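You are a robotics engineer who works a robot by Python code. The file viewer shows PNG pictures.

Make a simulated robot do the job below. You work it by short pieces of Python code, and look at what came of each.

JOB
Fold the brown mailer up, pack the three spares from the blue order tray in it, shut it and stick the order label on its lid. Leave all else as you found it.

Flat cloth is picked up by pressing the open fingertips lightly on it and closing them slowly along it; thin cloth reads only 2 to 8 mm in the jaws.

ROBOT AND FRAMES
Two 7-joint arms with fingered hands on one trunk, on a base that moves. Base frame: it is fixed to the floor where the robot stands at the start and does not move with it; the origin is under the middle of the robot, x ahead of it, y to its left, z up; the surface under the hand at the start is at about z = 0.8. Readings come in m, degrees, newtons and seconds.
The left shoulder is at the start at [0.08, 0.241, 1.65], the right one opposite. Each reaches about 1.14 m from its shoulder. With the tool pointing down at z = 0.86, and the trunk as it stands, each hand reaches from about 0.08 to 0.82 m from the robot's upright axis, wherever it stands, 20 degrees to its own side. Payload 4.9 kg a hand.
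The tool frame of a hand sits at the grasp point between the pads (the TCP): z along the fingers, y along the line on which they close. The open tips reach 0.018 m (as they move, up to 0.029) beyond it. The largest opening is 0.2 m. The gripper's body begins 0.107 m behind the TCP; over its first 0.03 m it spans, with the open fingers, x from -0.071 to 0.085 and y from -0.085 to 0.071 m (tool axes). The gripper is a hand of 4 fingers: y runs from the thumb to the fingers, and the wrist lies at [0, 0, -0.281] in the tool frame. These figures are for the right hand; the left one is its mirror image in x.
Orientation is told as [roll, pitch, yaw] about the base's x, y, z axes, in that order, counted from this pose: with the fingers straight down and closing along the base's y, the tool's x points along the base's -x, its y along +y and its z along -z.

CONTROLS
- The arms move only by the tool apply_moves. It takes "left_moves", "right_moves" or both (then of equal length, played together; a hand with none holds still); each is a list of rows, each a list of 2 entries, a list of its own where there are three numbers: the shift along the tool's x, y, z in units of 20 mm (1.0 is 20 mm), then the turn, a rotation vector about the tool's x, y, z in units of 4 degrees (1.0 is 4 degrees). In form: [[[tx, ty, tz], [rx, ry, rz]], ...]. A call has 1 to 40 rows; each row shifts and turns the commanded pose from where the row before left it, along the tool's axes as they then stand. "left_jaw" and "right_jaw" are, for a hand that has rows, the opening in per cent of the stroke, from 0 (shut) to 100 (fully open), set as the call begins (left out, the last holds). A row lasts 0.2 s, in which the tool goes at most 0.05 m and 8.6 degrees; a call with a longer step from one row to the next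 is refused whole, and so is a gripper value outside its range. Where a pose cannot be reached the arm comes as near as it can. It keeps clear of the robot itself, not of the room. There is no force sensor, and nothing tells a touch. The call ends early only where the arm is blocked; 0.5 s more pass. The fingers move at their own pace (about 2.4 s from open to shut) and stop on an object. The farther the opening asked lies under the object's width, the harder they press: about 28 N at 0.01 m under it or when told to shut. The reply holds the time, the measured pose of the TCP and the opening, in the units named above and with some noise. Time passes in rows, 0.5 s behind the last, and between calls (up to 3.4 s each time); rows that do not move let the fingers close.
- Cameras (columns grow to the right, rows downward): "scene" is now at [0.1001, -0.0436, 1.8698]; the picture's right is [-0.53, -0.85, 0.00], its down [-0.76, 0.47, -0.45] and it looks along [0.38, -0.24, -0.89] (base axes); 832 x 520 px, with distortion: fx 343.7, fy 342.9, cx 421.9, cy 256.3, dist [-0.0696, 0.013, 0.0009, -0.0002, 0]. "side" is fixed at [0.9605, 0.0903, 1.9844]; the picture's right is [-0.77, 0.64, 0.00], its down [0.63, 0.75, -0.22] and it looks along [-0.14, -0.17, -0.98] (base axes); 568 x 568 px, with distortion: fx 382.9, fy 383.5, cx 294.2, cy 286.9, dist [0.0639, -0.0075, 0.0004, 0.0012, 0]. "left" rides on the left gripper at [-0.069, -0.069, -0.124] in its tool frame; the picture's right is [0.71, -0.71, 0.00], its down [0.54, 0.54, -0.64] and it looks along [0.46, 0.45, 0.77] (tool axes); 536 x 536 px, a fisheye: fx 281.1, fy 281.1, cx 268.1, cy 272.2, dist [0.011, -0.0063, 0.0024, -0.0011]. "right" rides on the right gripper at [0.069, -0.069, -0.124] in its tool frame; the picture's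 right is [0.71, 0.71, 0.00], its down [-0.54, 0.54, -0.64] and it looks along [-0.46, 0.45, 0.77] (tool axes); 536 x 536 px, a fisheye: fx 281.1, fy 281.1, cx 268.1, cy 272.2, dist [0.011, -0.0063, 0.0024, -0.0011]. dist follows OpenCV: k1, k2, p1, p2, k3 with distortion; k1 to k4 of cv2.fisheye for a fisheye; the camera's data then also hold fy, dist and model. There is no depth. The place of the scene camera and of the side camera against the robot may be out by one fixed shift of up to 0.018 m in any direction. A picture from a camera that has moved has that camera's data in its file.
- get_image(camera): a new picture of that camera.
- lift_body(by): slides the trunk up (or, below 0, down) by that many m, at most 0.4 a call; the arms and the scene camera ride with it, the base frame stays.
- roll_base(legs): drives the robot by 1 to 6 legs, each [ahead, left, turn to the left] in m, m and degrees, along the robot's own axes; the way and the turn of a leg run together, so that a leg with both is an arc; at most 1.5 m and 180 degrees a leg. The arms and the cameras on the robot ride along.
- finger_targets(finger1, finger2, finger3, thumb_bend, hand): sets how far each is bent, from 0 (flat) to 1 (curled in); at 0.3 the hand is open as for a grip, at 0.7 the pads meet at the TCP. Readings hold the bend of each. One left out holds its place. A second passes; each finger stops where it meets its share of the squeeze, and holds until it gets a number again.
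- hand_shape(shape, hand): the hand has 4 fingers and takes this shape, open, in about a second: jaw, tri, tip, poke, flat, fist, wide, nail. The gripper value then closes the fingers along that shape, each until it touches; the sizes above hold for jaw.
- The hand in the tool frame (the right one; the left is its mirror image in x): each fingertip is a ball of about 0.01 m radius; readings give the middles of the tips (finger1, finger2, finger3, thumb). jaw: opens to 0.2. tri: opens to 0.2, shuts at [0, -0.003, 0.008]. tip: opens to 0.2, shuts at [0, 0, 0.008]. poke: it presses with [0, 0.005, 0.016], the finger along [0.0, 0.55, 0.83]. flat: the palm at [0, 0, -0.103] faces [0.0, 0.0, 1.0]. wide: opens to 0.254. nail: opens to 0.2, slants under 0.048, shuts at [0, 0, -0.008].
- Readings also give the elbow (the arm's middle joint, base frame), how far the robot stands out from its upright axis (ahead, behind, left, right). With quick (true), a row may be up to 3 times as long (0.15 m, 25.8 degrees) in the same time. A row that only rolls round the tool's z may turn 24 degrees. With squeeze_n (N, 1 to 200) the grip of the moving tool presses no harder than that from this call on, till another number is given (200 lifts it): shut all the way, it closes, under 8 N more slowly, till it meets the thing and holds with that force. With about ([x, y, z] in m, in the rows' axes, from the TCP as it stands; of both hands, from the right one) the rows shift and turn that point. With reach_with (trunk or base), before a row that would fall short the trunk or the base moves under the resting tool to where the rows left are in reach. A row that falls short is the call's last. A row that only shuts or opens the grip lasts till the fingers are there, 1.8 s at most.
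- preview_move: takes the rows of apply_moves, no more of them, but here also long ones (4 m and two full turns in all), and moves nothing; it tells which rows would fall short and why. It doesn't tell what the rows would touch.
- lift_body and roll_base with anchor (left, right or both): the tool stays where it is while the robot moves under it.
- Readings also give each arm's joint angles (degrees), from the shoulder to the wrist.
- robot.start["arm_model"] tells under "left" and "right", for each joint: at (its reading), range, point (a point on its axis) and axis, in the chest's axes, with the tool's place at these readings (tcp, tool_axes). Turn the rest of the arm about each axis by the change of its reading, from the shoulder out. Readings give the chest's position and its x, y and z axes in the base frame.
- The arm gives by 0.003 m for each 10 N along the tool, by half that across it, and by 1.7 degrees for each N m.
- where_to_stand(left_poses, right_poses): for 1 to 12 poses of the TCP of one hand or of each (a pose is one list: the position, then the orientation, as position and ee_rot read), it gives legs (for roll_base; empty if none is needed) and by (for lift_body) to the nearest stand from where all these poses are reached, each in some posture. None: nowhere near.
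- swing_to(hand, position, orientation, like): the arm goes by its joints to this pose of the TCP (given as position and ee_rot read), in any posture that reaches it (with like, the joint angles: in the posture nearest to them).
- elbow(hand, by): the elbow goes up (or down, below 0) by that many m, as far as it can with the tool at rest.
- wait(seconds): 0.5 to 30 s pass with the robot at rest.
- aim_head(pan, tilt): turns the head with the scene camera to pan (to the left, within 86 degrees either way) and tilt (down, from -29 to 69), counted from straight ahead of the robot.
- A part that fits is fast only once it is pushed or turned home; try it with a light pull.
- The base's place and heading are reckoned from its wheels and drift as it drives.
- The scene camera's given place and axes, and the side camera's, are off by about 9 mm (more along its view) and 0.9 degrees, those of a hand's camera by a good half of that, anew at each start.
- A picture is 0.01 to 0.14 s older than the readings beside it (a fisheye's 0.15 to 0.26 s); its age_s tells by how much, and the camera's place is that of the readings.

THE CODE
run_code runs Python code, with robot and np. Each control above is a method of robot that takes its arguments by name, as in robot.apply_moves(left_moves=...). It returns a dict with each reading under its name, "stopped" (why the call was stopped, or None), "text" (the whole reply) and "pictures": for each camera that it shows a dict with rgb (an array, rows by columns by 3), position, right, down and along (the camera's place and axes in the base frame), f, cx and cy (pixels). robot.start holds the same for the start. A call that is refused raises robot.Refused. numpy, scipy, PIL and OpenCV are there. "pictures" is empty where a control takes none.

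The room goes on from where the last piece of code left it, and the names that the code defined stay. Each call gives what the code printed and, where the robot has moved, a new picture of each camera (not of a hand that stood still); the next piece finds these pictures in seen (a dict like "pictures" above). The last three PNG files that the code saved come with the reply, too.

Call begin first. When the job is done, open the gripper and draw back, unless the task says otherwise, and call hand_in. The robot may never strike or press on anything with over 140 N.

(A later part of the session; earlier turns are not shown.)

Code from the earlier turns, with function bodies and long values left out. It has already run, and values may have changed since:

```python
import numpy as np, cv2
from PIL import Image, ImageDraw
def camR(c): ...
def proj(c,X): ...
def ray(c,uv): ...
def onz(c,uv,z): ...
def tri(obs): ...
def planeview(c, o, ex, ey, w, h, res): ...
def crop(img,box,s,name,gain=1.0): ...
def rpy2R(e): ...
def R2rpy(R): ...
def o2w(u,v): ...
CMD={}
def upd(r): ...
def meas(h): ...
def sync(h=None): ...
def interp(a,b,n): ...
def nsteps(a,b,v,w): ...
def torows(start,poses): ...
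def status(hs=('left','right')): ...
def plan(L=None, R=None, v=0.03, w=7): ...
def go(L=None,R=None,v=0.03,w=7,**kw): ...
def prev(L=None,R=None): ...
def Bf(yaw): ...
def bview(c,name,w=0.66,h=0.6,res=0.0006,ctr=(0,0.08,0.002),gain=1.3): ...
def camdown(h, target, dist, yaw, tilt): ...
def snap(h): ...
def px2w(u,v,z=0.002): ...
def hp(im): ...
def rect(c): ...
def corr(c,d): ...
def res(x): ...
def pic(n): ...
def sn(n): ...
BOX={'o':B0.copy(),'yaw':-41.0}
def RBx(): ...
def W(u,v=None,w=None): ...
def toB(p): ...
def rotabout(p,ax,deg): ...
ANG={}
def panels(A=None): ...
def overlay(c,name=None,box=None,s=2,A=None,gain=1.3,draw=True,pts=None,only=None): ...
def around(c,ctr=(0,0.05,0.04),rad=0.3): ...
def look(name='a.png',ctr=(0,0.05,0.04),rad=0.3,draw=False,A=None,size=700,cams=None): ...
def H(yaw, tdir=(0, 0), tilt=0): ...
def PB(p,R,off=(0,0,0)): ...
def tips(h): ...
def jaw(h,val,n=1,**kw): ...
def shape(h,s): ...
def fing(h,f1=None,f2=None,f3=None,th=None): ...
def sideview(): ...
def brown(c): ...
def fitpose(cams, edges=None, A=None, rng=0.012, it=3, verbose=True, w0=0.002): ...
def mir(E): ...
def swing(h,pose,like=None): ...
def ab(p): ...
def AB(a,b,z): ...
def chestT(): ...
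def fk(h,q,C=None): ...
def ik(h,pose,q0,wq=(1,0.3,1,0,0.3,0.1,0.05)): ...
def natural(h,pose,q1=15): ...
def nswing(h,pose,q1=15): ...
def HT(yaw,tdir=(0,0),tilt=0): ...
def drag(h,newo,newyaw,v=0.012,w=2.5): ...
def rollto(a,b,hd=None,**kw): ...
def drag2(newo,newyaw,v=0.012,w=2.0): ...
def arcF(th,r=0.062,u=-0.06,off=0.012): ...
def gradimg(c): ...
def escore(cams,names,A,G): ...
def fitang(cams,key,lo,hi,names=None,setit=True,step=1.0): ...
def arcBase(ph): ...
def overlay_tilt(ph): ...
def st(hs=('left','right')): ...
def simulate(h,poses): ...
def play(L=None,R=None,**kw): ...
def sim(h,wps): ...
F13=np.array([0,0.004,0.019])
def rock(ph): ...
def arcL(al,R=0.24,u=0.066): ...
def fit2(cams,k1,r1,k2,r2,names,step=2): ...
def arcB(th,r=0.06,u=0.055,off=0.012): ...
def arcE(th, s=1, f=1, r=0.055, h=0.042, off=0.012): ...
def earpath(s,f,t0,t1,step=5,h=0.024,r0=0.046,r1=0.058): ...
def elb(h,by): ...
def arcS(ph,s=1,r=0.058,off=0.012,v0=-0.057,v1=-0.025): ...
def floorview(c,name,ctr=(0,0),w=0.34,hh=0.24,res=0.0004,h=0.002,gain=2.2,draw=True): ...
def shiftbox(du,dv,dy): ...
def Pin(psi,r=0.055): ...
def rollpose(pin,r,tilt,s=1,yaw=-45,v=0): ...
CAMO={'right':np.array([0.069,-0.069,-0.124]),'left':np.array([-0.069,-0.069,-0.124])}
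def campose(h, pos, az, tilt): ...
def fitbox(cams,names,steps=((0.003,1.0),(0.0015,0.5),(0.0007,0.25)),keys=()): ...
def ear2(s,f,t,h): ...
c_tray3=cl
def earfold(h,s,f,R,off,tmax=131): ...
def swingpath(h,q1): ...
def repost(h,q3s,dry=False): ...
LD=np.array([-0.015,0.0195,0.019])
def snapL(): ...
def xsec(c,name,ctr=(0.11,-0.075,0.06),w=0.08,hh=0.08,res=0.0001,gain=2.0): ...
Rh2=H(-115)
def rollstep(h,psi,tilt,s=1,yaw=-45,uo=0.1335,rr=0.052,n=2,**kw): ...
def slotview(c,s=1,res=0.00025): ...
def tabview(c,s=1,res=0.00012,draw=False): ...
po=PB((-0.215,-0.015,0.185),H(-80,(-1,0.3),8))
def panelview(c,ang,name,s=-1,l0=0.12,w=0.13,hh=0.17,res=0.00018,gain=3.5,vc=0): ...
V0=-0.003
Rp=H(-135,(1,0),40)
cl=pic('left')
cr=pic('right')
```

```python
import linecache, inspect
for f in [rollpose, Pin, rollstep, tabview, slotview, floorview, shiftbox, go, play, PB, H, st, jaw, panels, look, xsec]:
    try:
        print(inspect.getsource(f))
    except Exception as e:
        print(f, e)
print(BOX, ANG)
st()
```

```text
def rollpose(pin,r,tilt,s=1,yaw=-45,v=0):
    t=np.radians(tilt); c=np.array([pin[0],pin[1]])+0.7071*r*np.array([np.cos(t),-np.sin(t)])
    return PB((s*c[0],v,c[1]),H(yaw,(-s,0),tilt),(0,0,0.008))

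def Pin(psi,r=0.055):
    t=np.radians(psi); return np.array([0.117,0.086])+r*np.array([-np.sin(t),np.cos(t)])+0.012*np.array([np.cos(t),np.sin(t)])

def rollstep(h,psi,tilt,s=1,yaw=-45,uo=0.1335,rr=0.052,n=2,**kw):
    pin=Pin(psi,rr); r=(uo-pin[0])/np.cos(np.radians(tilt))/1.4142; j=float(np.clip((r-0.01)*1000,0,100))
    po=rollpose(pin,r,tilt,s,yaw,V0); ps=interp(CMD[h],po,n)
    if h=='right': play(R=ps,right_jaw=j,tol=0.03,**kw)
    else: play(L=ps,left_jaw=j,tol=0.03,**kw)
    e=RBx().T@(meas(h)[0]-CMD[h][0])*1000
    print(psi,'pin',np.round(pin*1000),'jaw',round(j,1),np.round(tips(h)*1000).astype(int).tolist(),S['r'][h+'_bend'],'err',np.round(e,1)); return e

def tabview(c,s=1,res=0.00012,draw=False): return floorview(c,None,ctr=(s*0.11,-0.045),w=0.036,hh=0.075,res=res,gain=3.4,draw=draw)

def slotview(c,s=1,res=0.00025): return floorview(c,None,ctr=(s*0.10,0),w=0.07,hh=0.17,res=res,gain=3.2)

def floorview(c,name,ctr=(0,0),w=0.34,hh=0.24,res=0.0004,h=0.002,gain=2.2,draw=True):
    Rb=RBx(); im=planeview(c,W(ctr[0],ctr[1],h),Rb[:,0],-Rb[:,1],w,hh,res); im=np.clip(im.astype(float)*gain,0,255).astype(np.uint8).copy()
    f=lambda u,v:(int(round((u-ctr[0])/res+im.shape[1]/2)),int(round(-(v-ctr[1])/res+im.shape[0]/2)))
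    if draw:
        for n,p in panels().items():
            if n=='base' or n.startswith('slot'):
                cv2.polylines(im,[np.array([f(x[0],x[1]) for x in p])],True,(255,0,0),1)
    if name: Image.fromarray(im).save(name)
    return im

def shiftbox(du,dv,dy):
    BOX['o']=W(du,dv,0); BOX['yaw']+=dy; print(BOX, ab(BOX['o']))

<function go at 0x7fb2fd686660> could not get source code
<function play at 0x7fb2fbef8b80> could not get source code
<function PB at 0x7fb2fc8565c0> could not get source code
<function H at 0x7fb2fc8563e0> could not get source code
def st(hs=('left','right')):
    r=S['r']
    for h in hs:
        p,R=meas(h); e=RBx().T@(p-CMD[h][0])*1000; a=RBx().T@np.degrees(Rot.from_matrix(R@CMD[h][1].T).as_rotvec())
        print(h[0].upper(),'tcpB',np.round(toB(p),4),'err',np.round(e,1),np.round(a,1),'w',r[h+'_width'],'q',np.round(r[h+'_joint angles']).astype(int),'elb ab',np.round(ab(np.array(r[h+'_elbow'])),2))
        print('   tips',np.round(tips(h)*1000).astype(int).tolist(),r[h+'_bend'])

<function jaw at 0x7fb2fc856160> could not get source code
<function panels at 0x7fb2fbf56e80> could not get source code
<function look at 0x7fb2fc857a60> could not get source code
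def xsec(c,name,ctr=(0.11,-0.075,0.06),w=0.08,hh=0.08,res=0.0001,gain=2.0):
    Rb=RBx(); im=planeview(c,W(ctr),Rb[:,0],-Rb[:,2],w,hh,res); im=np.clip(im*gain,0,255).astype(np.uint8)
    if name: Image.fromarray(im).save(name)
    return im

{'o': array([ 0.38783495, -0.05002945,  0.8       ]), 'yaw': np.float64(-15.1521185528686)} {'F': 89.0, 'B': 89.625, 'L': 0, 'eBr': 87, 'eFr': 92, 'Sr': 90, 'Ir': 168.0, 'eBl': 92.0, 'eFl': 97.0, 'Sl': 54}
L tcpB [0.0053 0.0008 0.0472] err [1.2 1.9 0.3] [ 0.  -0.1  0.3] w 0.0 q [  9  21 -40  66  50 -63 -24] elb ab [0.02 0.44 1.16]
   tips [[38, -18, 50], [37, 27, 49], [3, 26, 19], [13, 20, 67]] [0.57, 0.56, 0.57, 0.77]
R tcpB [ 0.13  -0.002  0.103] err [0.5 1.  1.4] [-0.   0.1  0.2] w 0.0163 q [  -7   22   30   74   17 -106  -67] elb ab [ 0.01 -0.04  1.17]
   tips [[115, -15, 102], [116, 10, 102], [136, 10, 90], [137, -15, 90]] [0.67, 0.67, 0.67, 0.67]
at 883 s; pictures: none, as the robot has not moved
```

```python
import re
keys=sorted([k for k in linecache.cache if k.startswith('code')],key=lambda s:int(re.sub(r'\D','',s) or 0))
print(len(keys),keys[:3],keys[-3:])
def src(name):
    out=None
    for k in keys:
        try: lines=linecache.cache[k][2]
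        except: continue
        for i,l in enumerate(lines):
            if l.startswith('def '+name+'('):
                j=i+1
                while j<len(lines) and (lines[j].startswith(' ') or lines[j].strip()==''): j+=1
                out=''.join(lines[i:j])
    return out
for n in ['go','play','PB','H','panels','look','pic','jaw','fing','shape','fitbox','fitang','overlay','campose','panelview','planeview','crop']:
    print(src(n))
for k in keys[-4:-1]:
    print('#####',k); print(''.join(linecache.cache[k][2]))
```

```text
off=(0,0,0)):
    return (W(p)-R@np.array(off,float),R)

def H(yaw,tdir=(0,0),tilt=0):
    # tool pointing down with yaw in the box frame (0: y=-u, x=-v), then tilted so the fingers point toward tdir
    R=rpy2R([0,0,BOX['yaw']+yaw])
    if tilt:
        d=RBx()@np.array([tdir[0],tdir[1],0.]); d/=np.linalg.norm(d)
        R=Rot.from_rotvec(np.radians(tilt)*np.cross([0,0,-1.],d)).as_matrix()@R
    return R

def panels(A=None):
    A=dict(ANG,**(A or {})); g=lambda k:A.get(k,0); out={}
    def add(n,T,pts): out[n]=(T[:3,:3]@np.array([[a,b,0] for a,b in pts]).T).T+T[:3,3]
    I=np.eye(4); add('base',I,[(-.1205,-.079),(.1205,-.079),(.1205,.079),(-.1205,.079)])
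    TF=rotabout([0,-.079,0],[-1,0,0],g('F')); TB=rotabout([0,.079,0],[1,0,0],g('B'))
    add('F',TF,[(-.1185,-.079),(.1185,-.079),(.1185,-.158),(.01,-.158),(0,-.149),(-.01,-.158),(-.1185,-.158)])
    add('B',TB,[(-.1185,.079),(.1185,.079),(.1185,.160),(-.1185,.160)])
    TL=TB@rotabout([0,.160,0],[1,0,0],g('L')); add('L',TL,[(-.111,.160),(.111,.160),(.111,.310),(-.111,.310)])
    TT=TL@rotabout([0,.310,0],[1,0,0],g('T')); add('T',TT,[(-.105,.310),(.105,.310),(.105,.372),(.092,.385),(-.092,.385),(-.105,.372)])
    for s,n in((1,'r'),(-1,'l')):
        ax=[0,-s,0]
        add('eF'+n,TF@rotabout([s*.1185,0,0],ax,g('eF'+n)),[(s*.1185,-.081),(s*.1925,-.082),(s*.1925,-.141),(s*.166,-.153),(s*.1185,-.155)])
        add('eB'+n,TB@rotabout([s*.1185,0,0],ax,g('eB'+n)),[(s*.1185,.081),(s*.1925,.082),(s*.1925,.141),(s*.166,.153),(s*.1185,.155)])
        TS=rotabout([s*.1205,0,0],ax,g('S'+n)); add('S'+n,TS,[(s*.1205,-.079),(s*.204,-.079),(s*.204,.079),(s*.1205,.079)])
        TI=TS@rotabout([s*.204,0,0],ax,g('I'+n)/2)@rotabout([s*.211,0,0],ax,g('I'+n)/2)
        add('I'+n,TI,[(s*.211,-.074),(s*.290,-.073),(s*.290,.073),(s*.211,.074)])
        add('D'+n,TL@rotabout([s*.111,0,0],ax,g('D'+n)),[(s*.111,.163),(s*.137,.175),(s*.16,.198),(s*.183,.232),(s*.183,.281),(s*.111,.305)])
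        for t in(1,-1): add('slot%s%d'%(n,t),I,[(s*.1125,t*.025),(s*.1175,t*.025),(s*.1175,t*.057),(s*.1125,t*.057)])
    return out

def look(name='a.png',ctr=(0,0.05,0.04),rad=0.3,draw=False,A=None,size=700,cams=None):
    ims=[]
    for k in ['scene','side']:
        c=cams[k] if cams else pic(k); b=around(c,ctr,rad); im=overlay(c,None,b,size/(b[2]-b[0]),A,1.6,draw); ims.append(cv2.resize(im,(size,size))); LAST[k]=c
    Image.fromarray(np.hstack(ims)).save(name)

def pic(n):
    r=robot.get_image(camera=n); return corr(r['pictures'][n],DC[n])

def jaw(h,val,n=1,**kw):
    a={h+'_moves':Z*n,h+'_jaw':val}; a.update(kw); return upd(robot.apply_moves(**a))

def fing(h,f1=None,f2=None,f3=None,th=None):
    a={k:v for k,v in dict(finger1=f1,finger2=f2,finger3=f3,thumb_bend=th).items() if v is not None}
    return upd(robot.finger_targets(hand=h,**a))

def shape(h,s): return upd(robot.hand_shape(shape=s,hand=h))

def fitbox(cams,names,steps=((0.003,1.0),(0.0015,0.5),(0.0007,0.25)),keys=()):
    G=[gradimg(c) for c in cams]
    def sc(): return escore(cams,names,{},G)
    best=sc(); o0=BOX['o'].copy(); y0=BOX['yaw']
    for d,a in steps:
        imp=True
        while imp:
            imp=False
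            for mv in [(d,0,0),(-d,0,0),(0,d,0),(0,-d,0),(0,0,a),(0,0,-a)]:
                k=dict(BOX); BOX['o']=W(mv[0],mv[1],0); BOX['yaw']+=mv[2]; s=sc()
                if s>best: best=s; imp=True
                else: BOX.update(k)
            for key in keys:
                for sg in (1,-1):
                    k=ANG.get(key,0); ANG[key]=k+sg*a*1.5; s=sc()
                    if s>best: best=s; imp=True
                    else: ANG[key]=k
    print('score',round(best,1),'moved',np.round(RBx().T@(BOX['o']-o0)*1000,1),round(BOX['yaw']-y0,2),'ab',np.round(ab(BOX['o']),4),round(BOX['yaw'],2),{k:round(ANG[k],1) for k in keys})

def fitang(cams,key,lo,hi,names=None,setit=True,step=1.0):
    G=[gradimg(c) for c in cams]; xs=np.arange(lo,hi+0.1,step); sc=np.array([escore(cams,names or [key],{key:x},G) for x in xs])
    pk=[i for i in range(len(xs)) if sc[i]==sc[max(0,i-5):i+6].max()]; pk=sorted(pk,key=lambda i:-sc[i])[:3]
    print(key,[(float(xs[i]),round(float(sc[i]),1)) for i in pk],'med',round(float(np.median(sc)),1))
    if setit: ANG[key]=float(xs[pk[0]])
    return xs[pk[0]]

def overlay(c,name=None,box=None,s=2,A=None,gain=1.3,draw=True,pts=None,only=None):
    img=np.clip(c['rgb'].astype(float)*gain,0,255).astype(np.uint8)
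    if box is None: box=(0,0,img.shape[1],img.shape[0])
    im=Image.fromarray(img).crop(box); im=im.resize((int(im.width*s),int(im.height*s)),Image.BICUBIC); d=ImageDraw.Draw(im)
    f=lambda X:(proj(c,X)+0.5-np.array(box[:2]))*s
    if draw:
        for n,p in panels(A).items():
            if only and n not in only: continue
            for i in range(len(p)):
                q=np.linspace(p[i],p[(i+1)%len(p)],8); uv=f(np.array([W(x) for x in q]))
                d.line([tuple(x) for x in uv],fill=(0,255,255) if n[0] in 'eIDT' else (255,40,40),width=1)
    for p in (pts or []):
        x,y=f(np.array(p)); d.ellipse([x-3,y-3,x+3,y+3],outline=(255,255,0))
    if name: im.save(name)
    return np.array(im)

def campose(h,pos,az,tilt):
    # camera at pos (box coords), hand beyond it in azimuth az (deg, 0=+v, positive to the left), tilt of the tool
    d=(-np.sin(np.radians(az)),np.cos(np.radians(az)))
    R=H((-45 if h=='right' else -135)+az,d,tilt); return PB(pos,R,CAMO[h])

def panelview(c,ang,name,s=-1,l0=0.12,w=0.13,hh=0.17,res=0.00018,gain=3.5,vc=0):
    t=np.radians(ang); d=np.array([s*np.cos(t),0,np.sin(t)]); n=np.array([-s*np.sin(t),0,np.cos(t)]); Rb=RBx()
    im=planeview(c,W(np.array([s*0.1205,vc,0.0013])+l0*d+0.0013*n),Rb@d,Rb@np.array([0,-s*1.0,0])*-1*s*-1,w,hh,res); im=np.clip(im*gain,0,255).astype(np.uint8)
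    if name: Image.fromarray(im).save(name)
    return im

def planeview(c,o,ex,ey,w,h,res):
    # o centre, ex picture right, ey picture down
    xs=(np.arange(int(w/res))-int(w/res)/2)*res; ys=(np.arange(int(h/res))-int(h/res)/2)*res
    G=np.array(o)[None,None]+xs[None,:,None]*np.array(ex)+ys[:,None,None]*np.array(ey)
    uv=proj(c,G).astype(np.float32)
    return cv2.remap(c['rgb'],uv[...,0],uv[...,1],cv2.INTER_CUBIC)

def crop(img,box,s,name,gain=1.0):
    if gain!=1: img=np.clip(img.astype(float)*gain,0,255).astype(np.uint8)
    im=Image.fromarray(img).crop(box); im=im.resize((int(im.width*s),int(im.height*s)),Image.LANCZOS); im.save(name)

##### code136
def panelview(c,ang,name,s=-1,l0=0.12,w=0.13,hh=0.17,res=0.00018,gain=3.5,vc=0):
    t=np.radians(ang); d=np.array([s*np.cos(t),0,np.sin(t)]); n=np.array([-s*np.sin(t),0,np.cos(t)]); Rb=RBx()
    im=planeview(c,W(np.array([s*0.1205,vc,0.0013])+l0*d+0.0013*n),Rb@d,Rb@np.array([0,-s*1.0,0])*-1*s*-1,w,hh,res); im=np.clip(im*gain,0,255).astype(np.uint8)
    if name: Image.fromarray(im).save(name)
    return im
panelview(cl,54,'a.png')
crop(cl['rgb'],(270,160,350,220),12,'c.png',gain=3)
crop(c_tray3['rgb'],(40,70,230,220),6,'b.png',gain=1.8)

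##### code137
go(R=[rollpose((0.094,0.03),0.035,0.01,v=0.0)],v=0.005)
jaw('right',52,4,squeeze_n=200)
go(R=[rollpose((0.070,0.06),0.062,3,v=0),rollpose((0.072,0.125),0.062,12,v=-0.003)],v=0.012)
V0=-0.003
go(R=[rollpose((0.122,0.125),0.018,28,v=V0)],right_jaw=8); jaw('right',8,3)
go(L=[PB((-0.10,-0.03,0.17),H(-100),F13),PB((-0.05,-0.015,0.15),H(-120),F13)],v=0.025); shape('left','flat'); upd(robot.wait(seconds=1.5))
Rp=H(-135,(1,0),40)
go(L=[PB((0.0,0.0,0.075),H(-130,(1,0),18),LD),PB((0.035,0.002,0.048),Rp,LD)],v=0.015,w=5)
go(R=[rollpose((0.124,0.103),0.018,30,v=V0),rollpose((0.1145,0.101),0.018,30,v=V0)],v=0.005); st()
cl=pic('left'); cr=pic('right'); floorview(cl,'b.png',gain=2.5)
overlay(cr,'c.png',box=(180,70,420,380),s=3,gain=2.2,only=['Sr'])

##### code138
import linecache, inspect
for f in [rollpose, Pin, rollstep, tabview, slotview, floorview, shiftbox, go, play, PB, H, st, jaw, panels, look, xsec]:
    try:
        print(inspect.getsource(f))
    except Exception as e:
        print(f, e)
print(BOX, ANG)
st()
at 883 s; pictures: none, as the robot has not moved
```

```python
for n in ['go','play','PB','interp']:
    print(src(n))
shiftbox(0.005,0,1.0)
look('a.png',rad=0.27)
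cl=pic('left'); cr=pic('right'); floorview(cl,'b.png',gain=2.5)
Image.fromarray(np.hstack([np.clip(cl['rgb']*2.0,0,255).astype(np.uint8),np.clip(cr['rgb']*2.0,0,255).astype(np.uint8)])).resize((1608,804),Image.LANCZOS).save('c.png')
st()
```

```text
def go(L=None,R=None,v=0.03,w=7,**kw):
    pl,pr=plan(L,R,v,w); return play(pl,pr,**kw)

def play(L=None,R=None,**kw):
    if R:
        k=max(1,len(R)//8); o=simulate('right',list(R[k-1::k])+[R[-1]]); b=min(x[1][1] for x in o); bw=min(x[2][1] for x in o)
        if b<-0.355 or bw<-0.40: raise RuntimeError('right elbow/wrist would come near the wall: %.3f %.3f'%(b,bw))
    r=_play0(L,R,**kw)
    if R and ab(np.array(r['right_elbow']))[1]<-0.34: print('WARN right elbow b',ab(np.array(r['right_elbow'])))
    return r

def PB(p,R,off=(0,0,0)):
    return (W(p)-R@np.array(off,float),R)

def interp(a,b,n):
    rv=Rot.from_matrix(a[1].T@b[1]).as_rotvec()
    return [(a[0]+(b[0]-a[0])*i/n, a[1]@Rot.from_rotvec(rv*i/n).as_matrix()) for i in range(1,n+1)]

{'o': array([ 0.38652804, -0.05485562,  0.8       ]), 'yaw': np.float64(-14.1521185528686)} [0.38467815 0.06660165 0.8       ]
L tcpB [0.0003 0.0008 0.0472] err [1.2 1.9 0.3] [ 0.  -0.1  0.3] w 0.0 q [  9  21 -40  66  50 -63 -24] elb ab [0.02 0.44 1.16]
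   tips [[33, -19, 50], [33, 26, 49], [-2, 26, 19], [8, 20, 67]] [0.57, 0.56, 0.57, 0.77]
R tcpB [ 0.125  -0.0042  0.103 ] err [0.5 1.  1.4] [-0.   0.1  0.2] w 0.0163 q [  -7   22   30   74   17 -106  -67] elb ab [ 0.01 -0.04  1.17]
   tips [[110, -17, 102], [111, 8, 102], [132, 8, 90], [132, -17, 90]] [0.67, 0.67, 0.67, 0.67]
at 883 s; pictures: a.png, b.png, c.png
```

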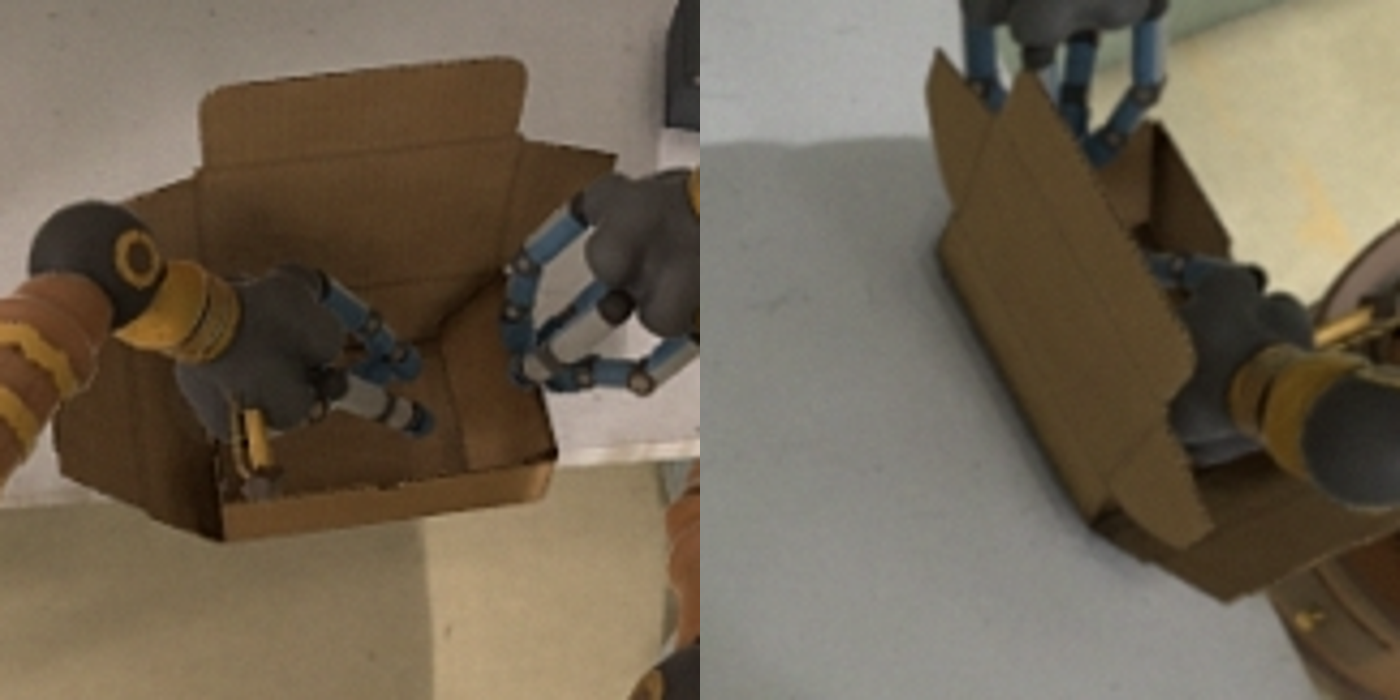

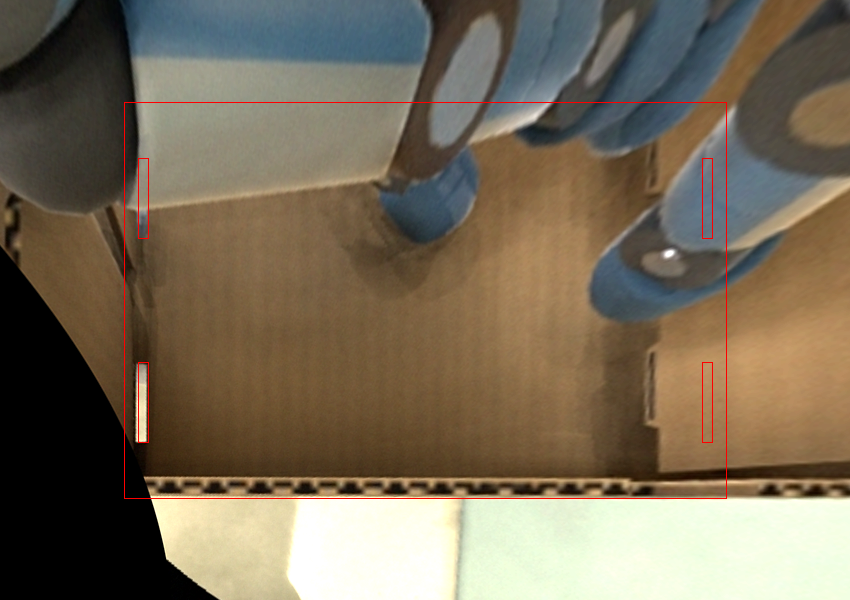

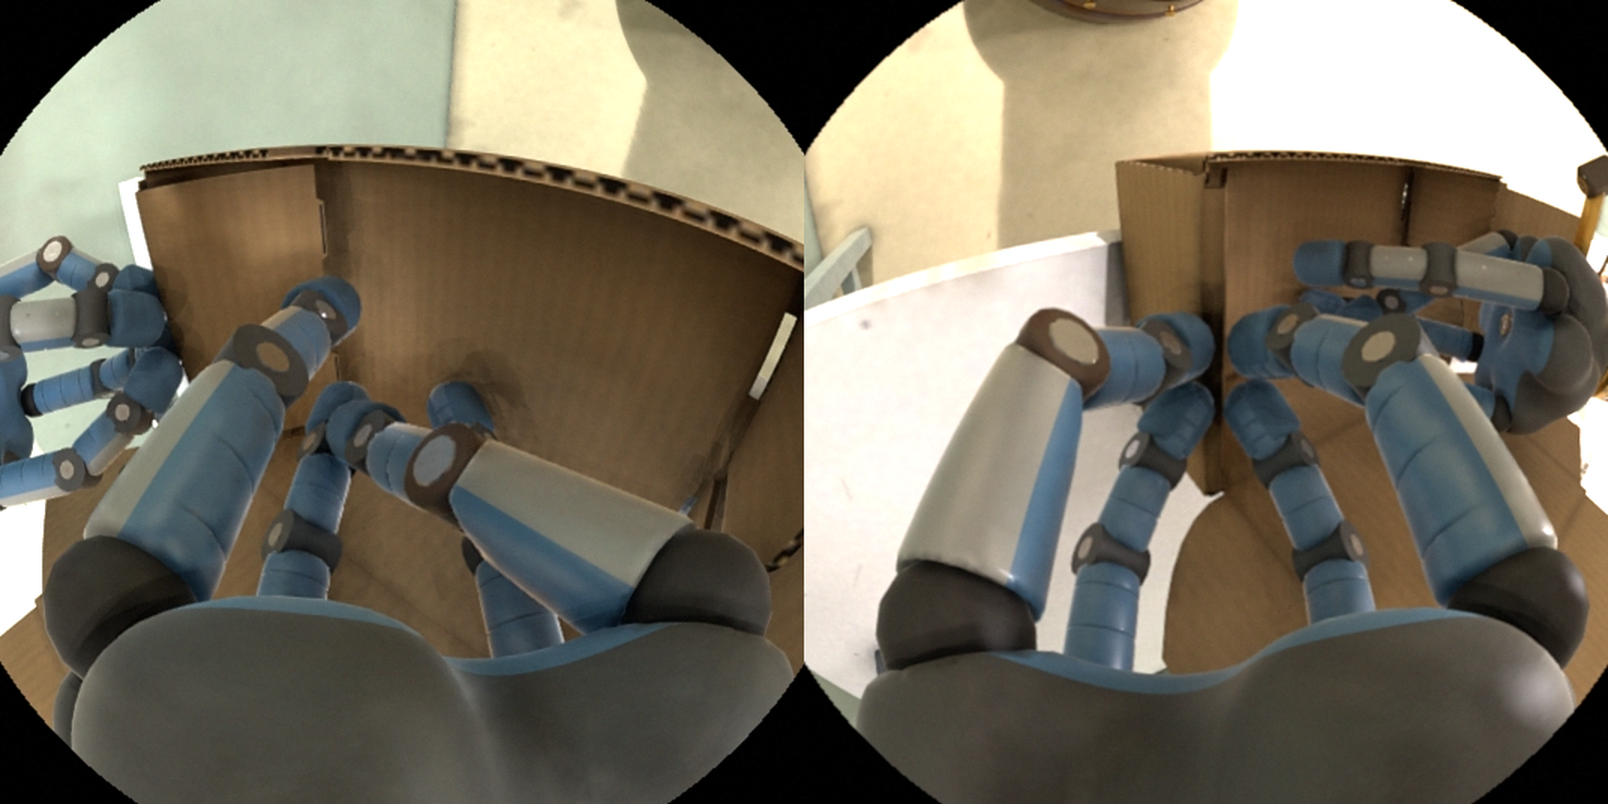

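```python
go(R=[rollpose((0.1145,0.103),0.018,30,v=V0)],v=0.004)
Rp=H(-135,(1,0),40)
go(L=[PB((0.045,0.002,0.046),Rp,LD)],v=0.01)
TV=[]
def snap(tag):
    c=pic('left'); TV.append((tag,c)); st()
snap('free')
go(R=[rollpose((0.1145,0.094),0.018,30,v=V0)],v=0.003,tol=0.03); snap('r94')
go(R=[rollpose((0.1145,0.086),0.018,30,v=V0)],v=0.003,tol=0.03); snap('r86')
Image.fromarray(np.hstack([tabview(c,draw=True) for t,c in TV])).save('a.png')
cr=pic('right'); overlay(cr,'c.png',box=(180,70,420,380),s=3,gain=2.2,only=['Sr'])
```

```text
L tcpB [ 0.0147 -0.0004  0.046 ] err [0.6 0.7 1.1] [-0.1  0.   0.2] w 0.0 q [  8  21 -42  66  51 -61 -21] elb ab [0.02 0.44 1.16]
   tips [[47, -20, 49], [47, 25, 47], [12, 25, 18], [22, 19, 66]] [0.57, 0.56, 0.57, 0.77]
R tcpB [ 0.1289 -0.0024  0.1038] err [-0.6  0.6  0.2] [-0.2  0.3  0. ] w 0.0164 q [  -6   23   29   73   17 -106  -68] elb ab [ 0.01 -0.04  1.17]
   tips [[114, -15, 103], [115, 10, 103], [135, 10, 92], [136, -16, 91]] [0.67, 0.67, 0.67, 0.67]
L tcpB [ 0.0145 -0.0004  0.0461] err [0.4 0.8 1.2] [-0.  -0.1  0.2] w 0.0 q [  8  21 -42  65  51 -61 -21] elb ab [0.02 0.44 1.16]
   tips [[47, -20, 49], [46, 25, 48], [12, 25, 18], [22, 19, 66]] [0.57, 0.56, 0.57, 0.77]
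R tcpB [ 0.1298 -0.001   0.0962] err [0.3 2.  1.6] [-0.2  0.3  0. ] w 0.0165 q [  -6   23   29   72   17 -105  -68] elb ab [ 0.02 -0.05  1.17]
   tips [[115, -14, 95], [115, 11, 95], [136, 11, 84], [137, -14, 83]] [0.67, 0.67, 0.67, 0.67]
L tcpB [ 0.0152 -0.0016  0.0463] err [ 1.1 -0.4  1.4] [-0.  -0.1  0.2] w 0.0 q [  8  22 -42  65  51 -61 -22] elb ab [0.02 0.43 1.16]
   tips [[48, -21, 49], [47, 24, 48], [13, 24, 18], [23, 18, 66]] [0.57, 0.56, 0.57, 0.77]
R tcpB [ 0.1296 -0.0012  0.092 ] err [0.  1.8 5.4] [-0.1  0.6  0.2] w 0.0158 q [  -6   23   29   71   17 -104  -69] elb ab [ 0.01 -0.04  1.17]
   tips [[112, -13, 92], [112, 11, 91], [136, 11, 80], [137, -14, 79]] [0.66, 0.66, 0.67, 0.67]
at 888 s; pictures: scene, right, left, side, a.png, c.png
```

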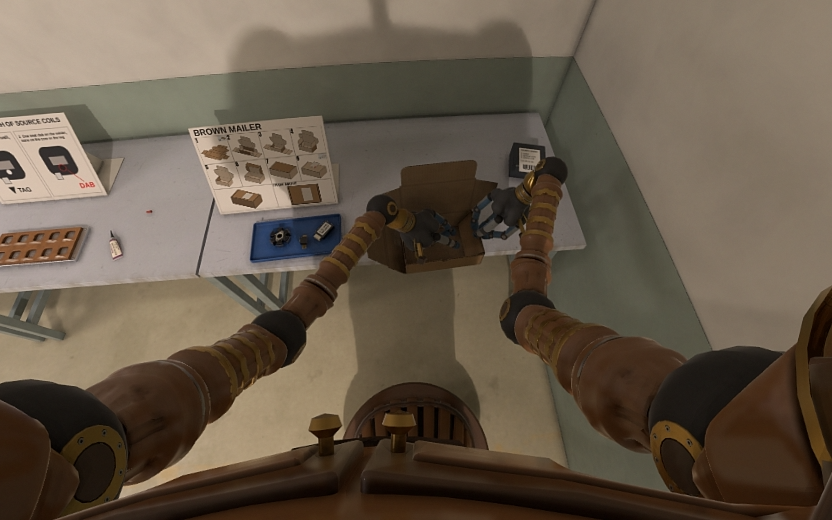

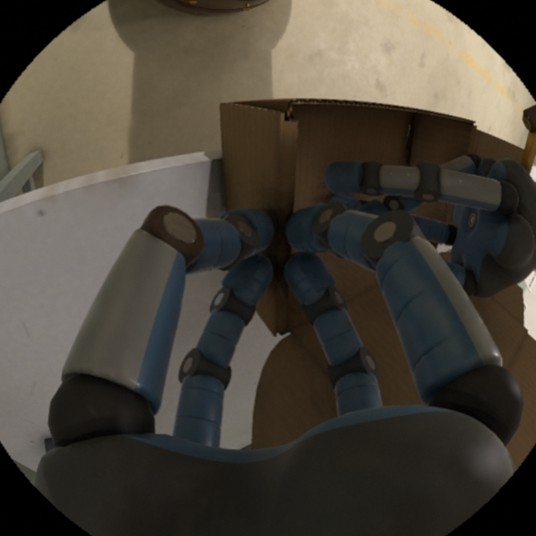

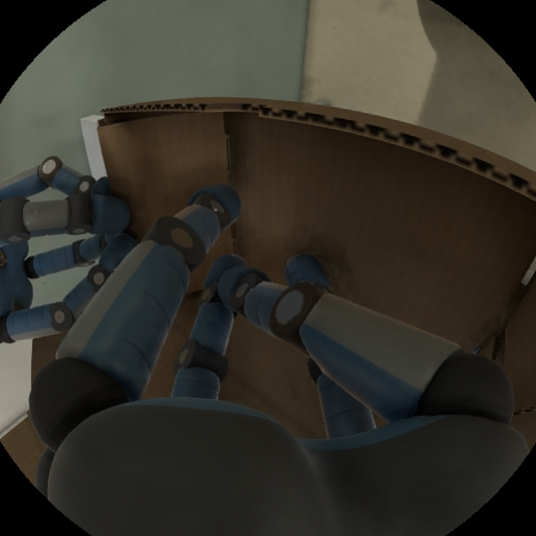

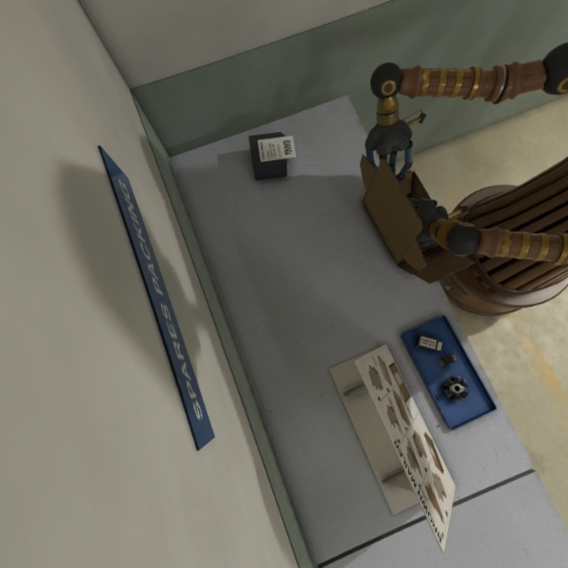

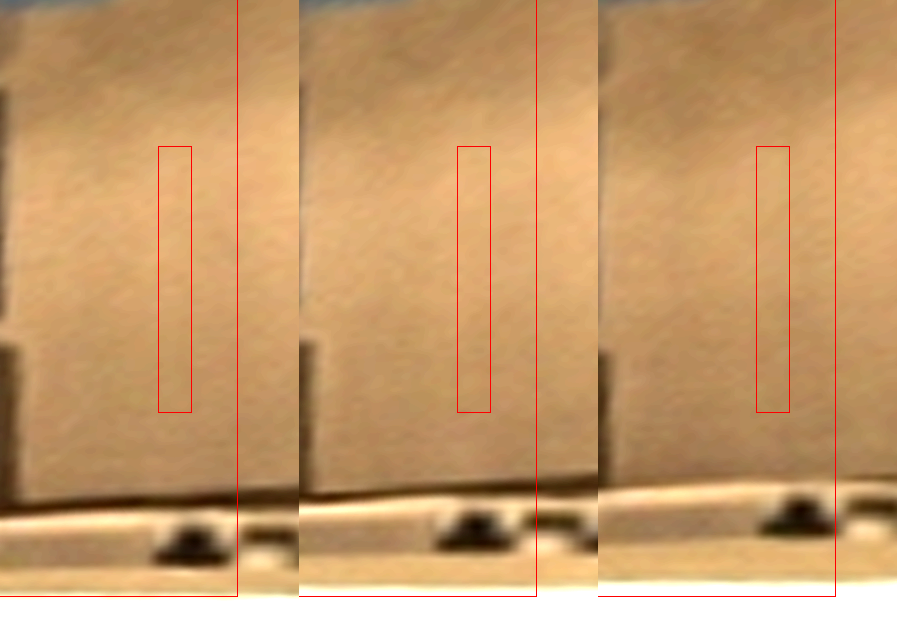

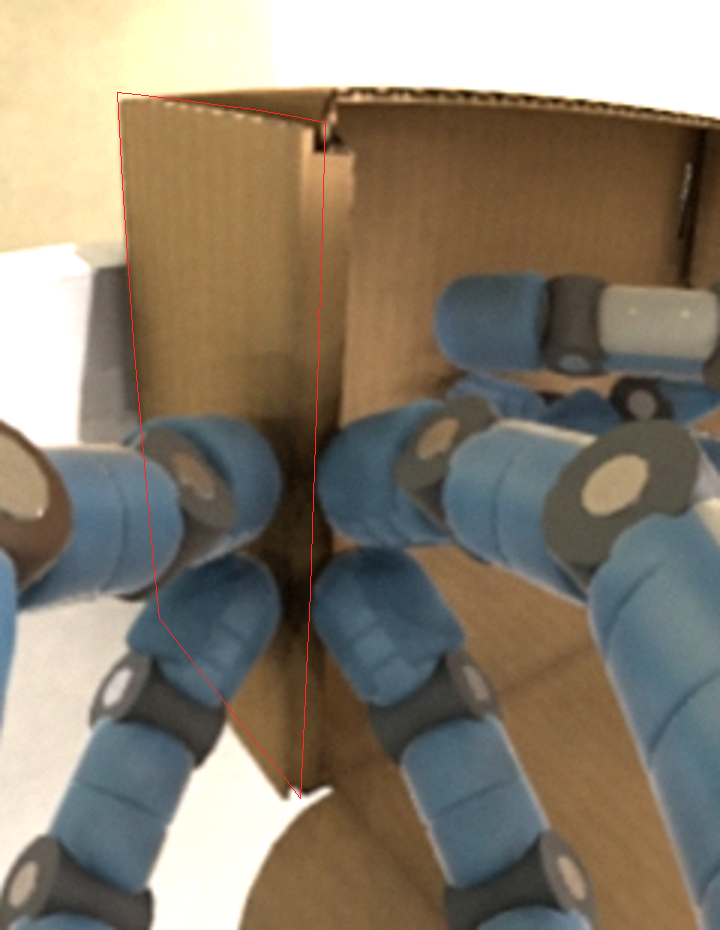

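```python
im=xsec(cr,None,ctr=(0.115,-0.075,0.075),w=0.06,hh=0.06,res=0.00008,gain=2.6).copy()
for u in np.arange(0.09,0.1451,0.005):
    x=int((u-0.115)/0.00008+im.shape[1]/2); cv2.line(im,(x,0),(x,12),(255,0,0),1); cv2.putText(im,'%d'%round(u*1000),(x-12,26),0,0.4,(255,0,0))
for h in np.arange(0.05,0.1051,0.005):
    y=int(-(h-0.075)/0.00008+im.shape[0]/2); cv2.line(im,(0,y),(12,y),(255,0,0),1); cv2.putText(im,'%d'%round(h*1000),(14,y+4),0,0.4,(255,0,0))
Image.fromarray(im).save('a.png')
cl=TV[-1][1]
crop(cl['rgb'],(70,80,290,300),4.5,'b.png',gain=2.6)
print(toB(np.array(cl['position'])),toB(np.array(cr['position'])))
floorview(cl,'c.png',gain=2.5)
```

```text
[-0.06390746 -0.09279666  0.14000378] [ 0.19690155 -0.09432771  0.19327227]
at 888 s; pictures: a.png, b.png, c.png
```

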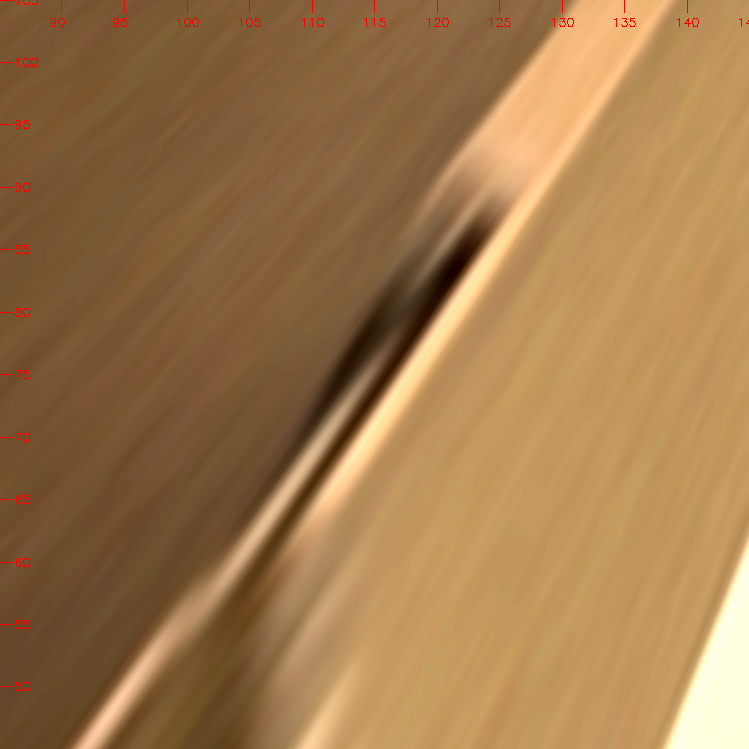

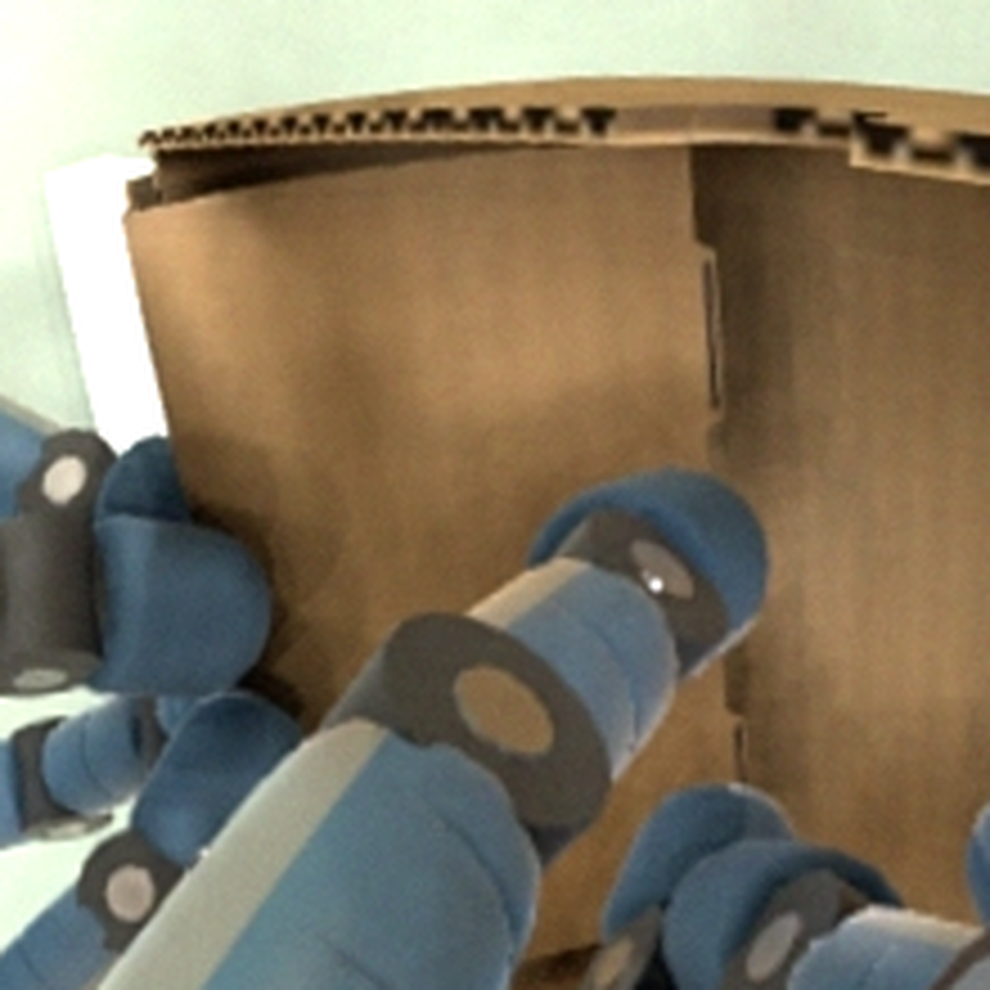

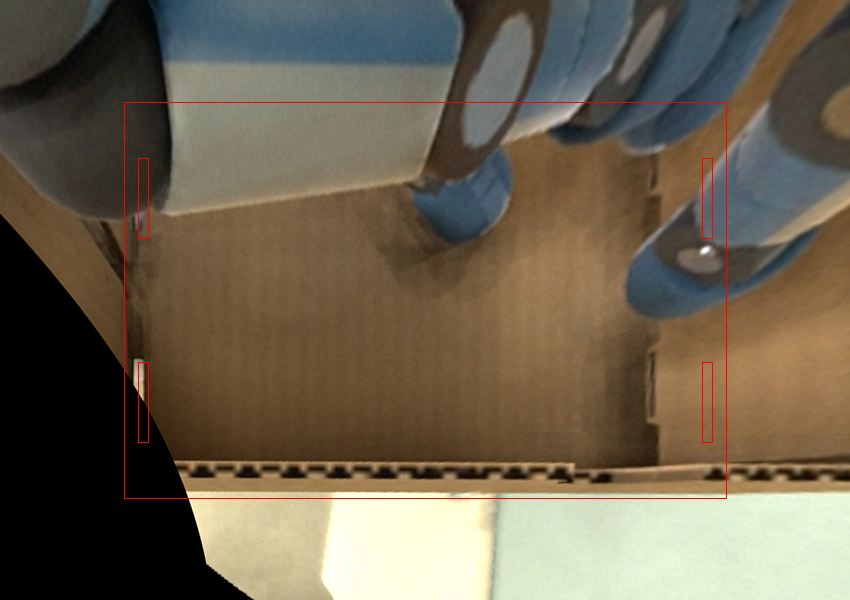

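```python
TV=[]
def snap(tag):
    c=pic('left'); TV.append((tag,c)); 
    eL=RBx().T@(meas('left')[0]-CMD['left'][0])*1000; eR=RBx().T@(meas('right')[0]-CMD['right'][0])*1000
    print(tag,'eL',np.round(eL,1),'eR',np.round(eR,1),'Ltips',np.round(tips('left')[:2]*1000).astype(int).tolist(),'Rtips',np.round(tips('right')*1000).astype(int)[[0,2]].tolist())
for uu in [0.07,0.08,0.088,0.094,0.098,0.101]:
    go(L=[PB((uu,0.002,0.044),Rp,LD)],v=0.004,tol=0.03); snap(uu)
def tv(c,s=1): return floorview(c,None,ctr=(s*0.105,-0.045),w=0.036,hh=0.075,res=0.00014,gain=3.2,draw=False)
def mark(im,s=1,ctr=0.105,res=0.00014):
    im=im.copy()
    for u in (0.111,0.115):
        x=int((s*u-s*ctr)/res+im.shape[1]/2); cv2.line(im,(x,0),(x,40),(255,0,0),1); cv2.line(im,(x,im.shape[0]-100),(x,im.shape[0]-60),(255,0,0),1)
    return im
Image.fromarray(np.hstack([mark(tv(c)) for t,c in TV])).save('a.png')
```

```text
0.07 eL [-0.7  0.8  1.3] eR [-0.1  1.7  5.3] Ltips [[71, -19, 47], [70, 25, 46]] Rtips [[115, -13, 92], [136, 11, 79]]
0.08 eL [-1.4 -0.3  1.8] eR [-0.3  1.6  5.5] Ltips [[80, -21, 47], [80, 24, 46]] Rtips [[114, -13, 92], [136, 11, 79]]
0.088 eL [ 0.7 -0.1  2.3] eR [0.1 1.3 5.9] Ltips [[90, -20, 48], [90, 24, 47]] Rtips [[115, -14, 93], [137, 11, 80]]
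0.094 eL [ 0.6 -0.4  0.9] eR [1.3 1.2 4.7] Ltips [[96, -20, 46], [96, 24, 45]] Rtips [[116, -14, 91], [138, 11, 78]]
0.098 eL [ 0.2 -0.3  0.2] eR [1.4 1.1 4.5] Ltips [[99, -21, 46], [99, 24, 45]] Rtips [[116, -14, 91], [138, 11, 78]]
0.101 eL [ 0.2  0.1 -0.2] eR [1.5 1.1 4.2] Ltips [[102, -20, 45], [102, 24, 44]] Rtips [[116, -14, 91], [138, 12, 76]]
at 894 s; pictures: scene, left, side, a.png
```

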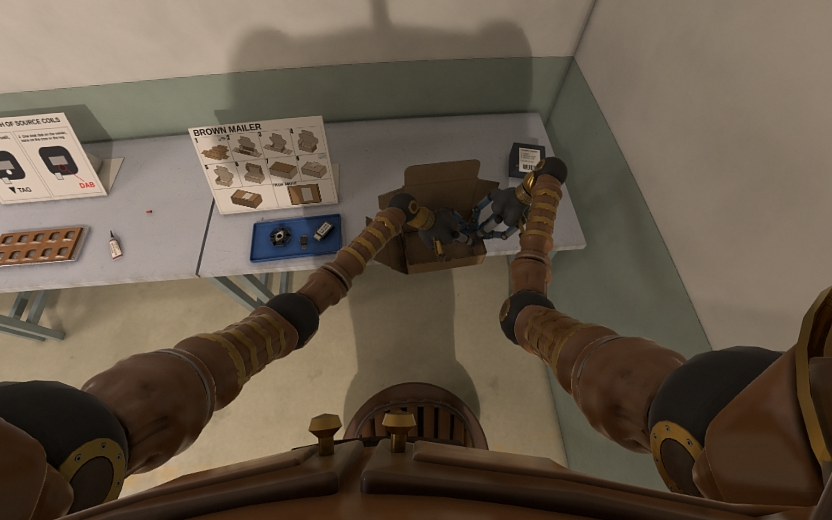

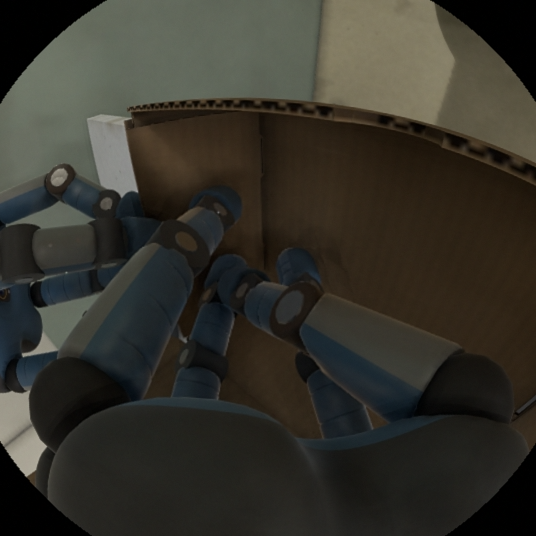

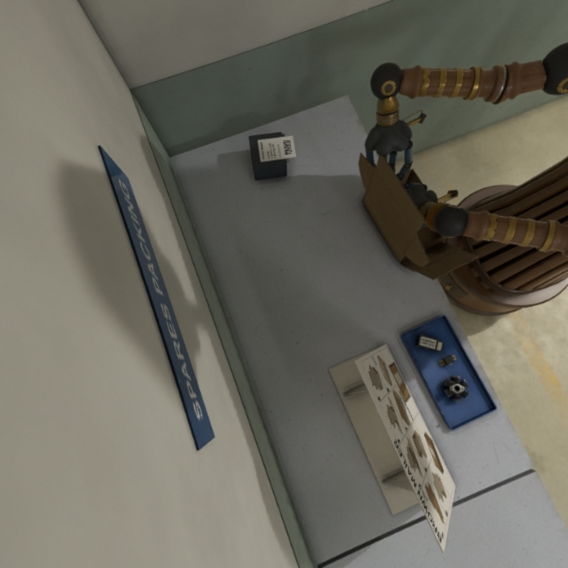

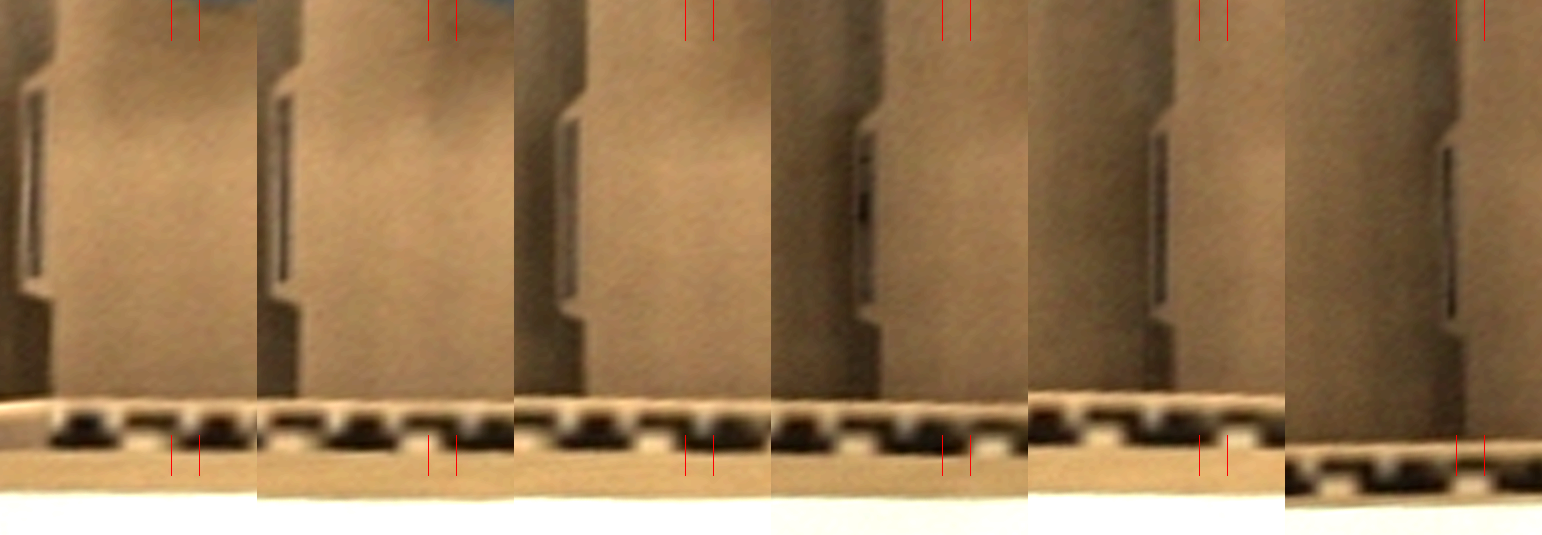

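```python
TV=TV[-1:]
go(R=[rollpose((0.116,0.081),0.018,30,v=V0)],v=0.003,tol=0.03); snap('r81')
for uu in [0.1025,0.104,0.1055,0.107]:
    go(L=[PB((uu,0.002,0.044),Rp,LD)],v=0.004,tol=0.03); snap(uu)
Image.fromarray(np.hstack([mark(tv(c)) for t,c in TV])).save('a.png')
cr=pic('right'); overlay(cr,'c.png',box=(180,70,420,380),s=3,gain=2.2,only=['Sr'])
```

```text
r81 eL [ 0.7 -0.3 -0.4] eR [1.7 4.1 8.4] Ltips [[103, -21, 45], [102, 25, 42]] Rtips [[117, -12, 90], [138, 13, 77]]
0.1025 eL [-0.7 -0.9  1.2] eR [2.  4.  7.9] Ltips [[102, -20, 46], [102, 23, 45]] Rtips [[117, -13, 89], [141, 14, 76]]
0.104 eL [-1.4 -0.6  1.4] eR [2.2 4.  8. ] Ltips [[103, -21, 46], [102, 23, 44]] Rtips [[118, -12, 89], [140, 13, 76]]
0.1055 eL [-1.3  0.2  1.2] eR [1.9 3.5 6.9] Ltips [[104, -18, 47], [103, 24, 45]] Rtips [[118, -12, 88], [141, 13, 74]]
0.107 eL [-2.8  0.1  1.1] eR [4.1 3.5 6. ] Ltips [[106, -17, 47], [103, 24, 43]] Rtips [[120, -12, 87], [143, 13, 73]]
at 898 s; pictures: scene, right, left, side, a.png, c.png
```

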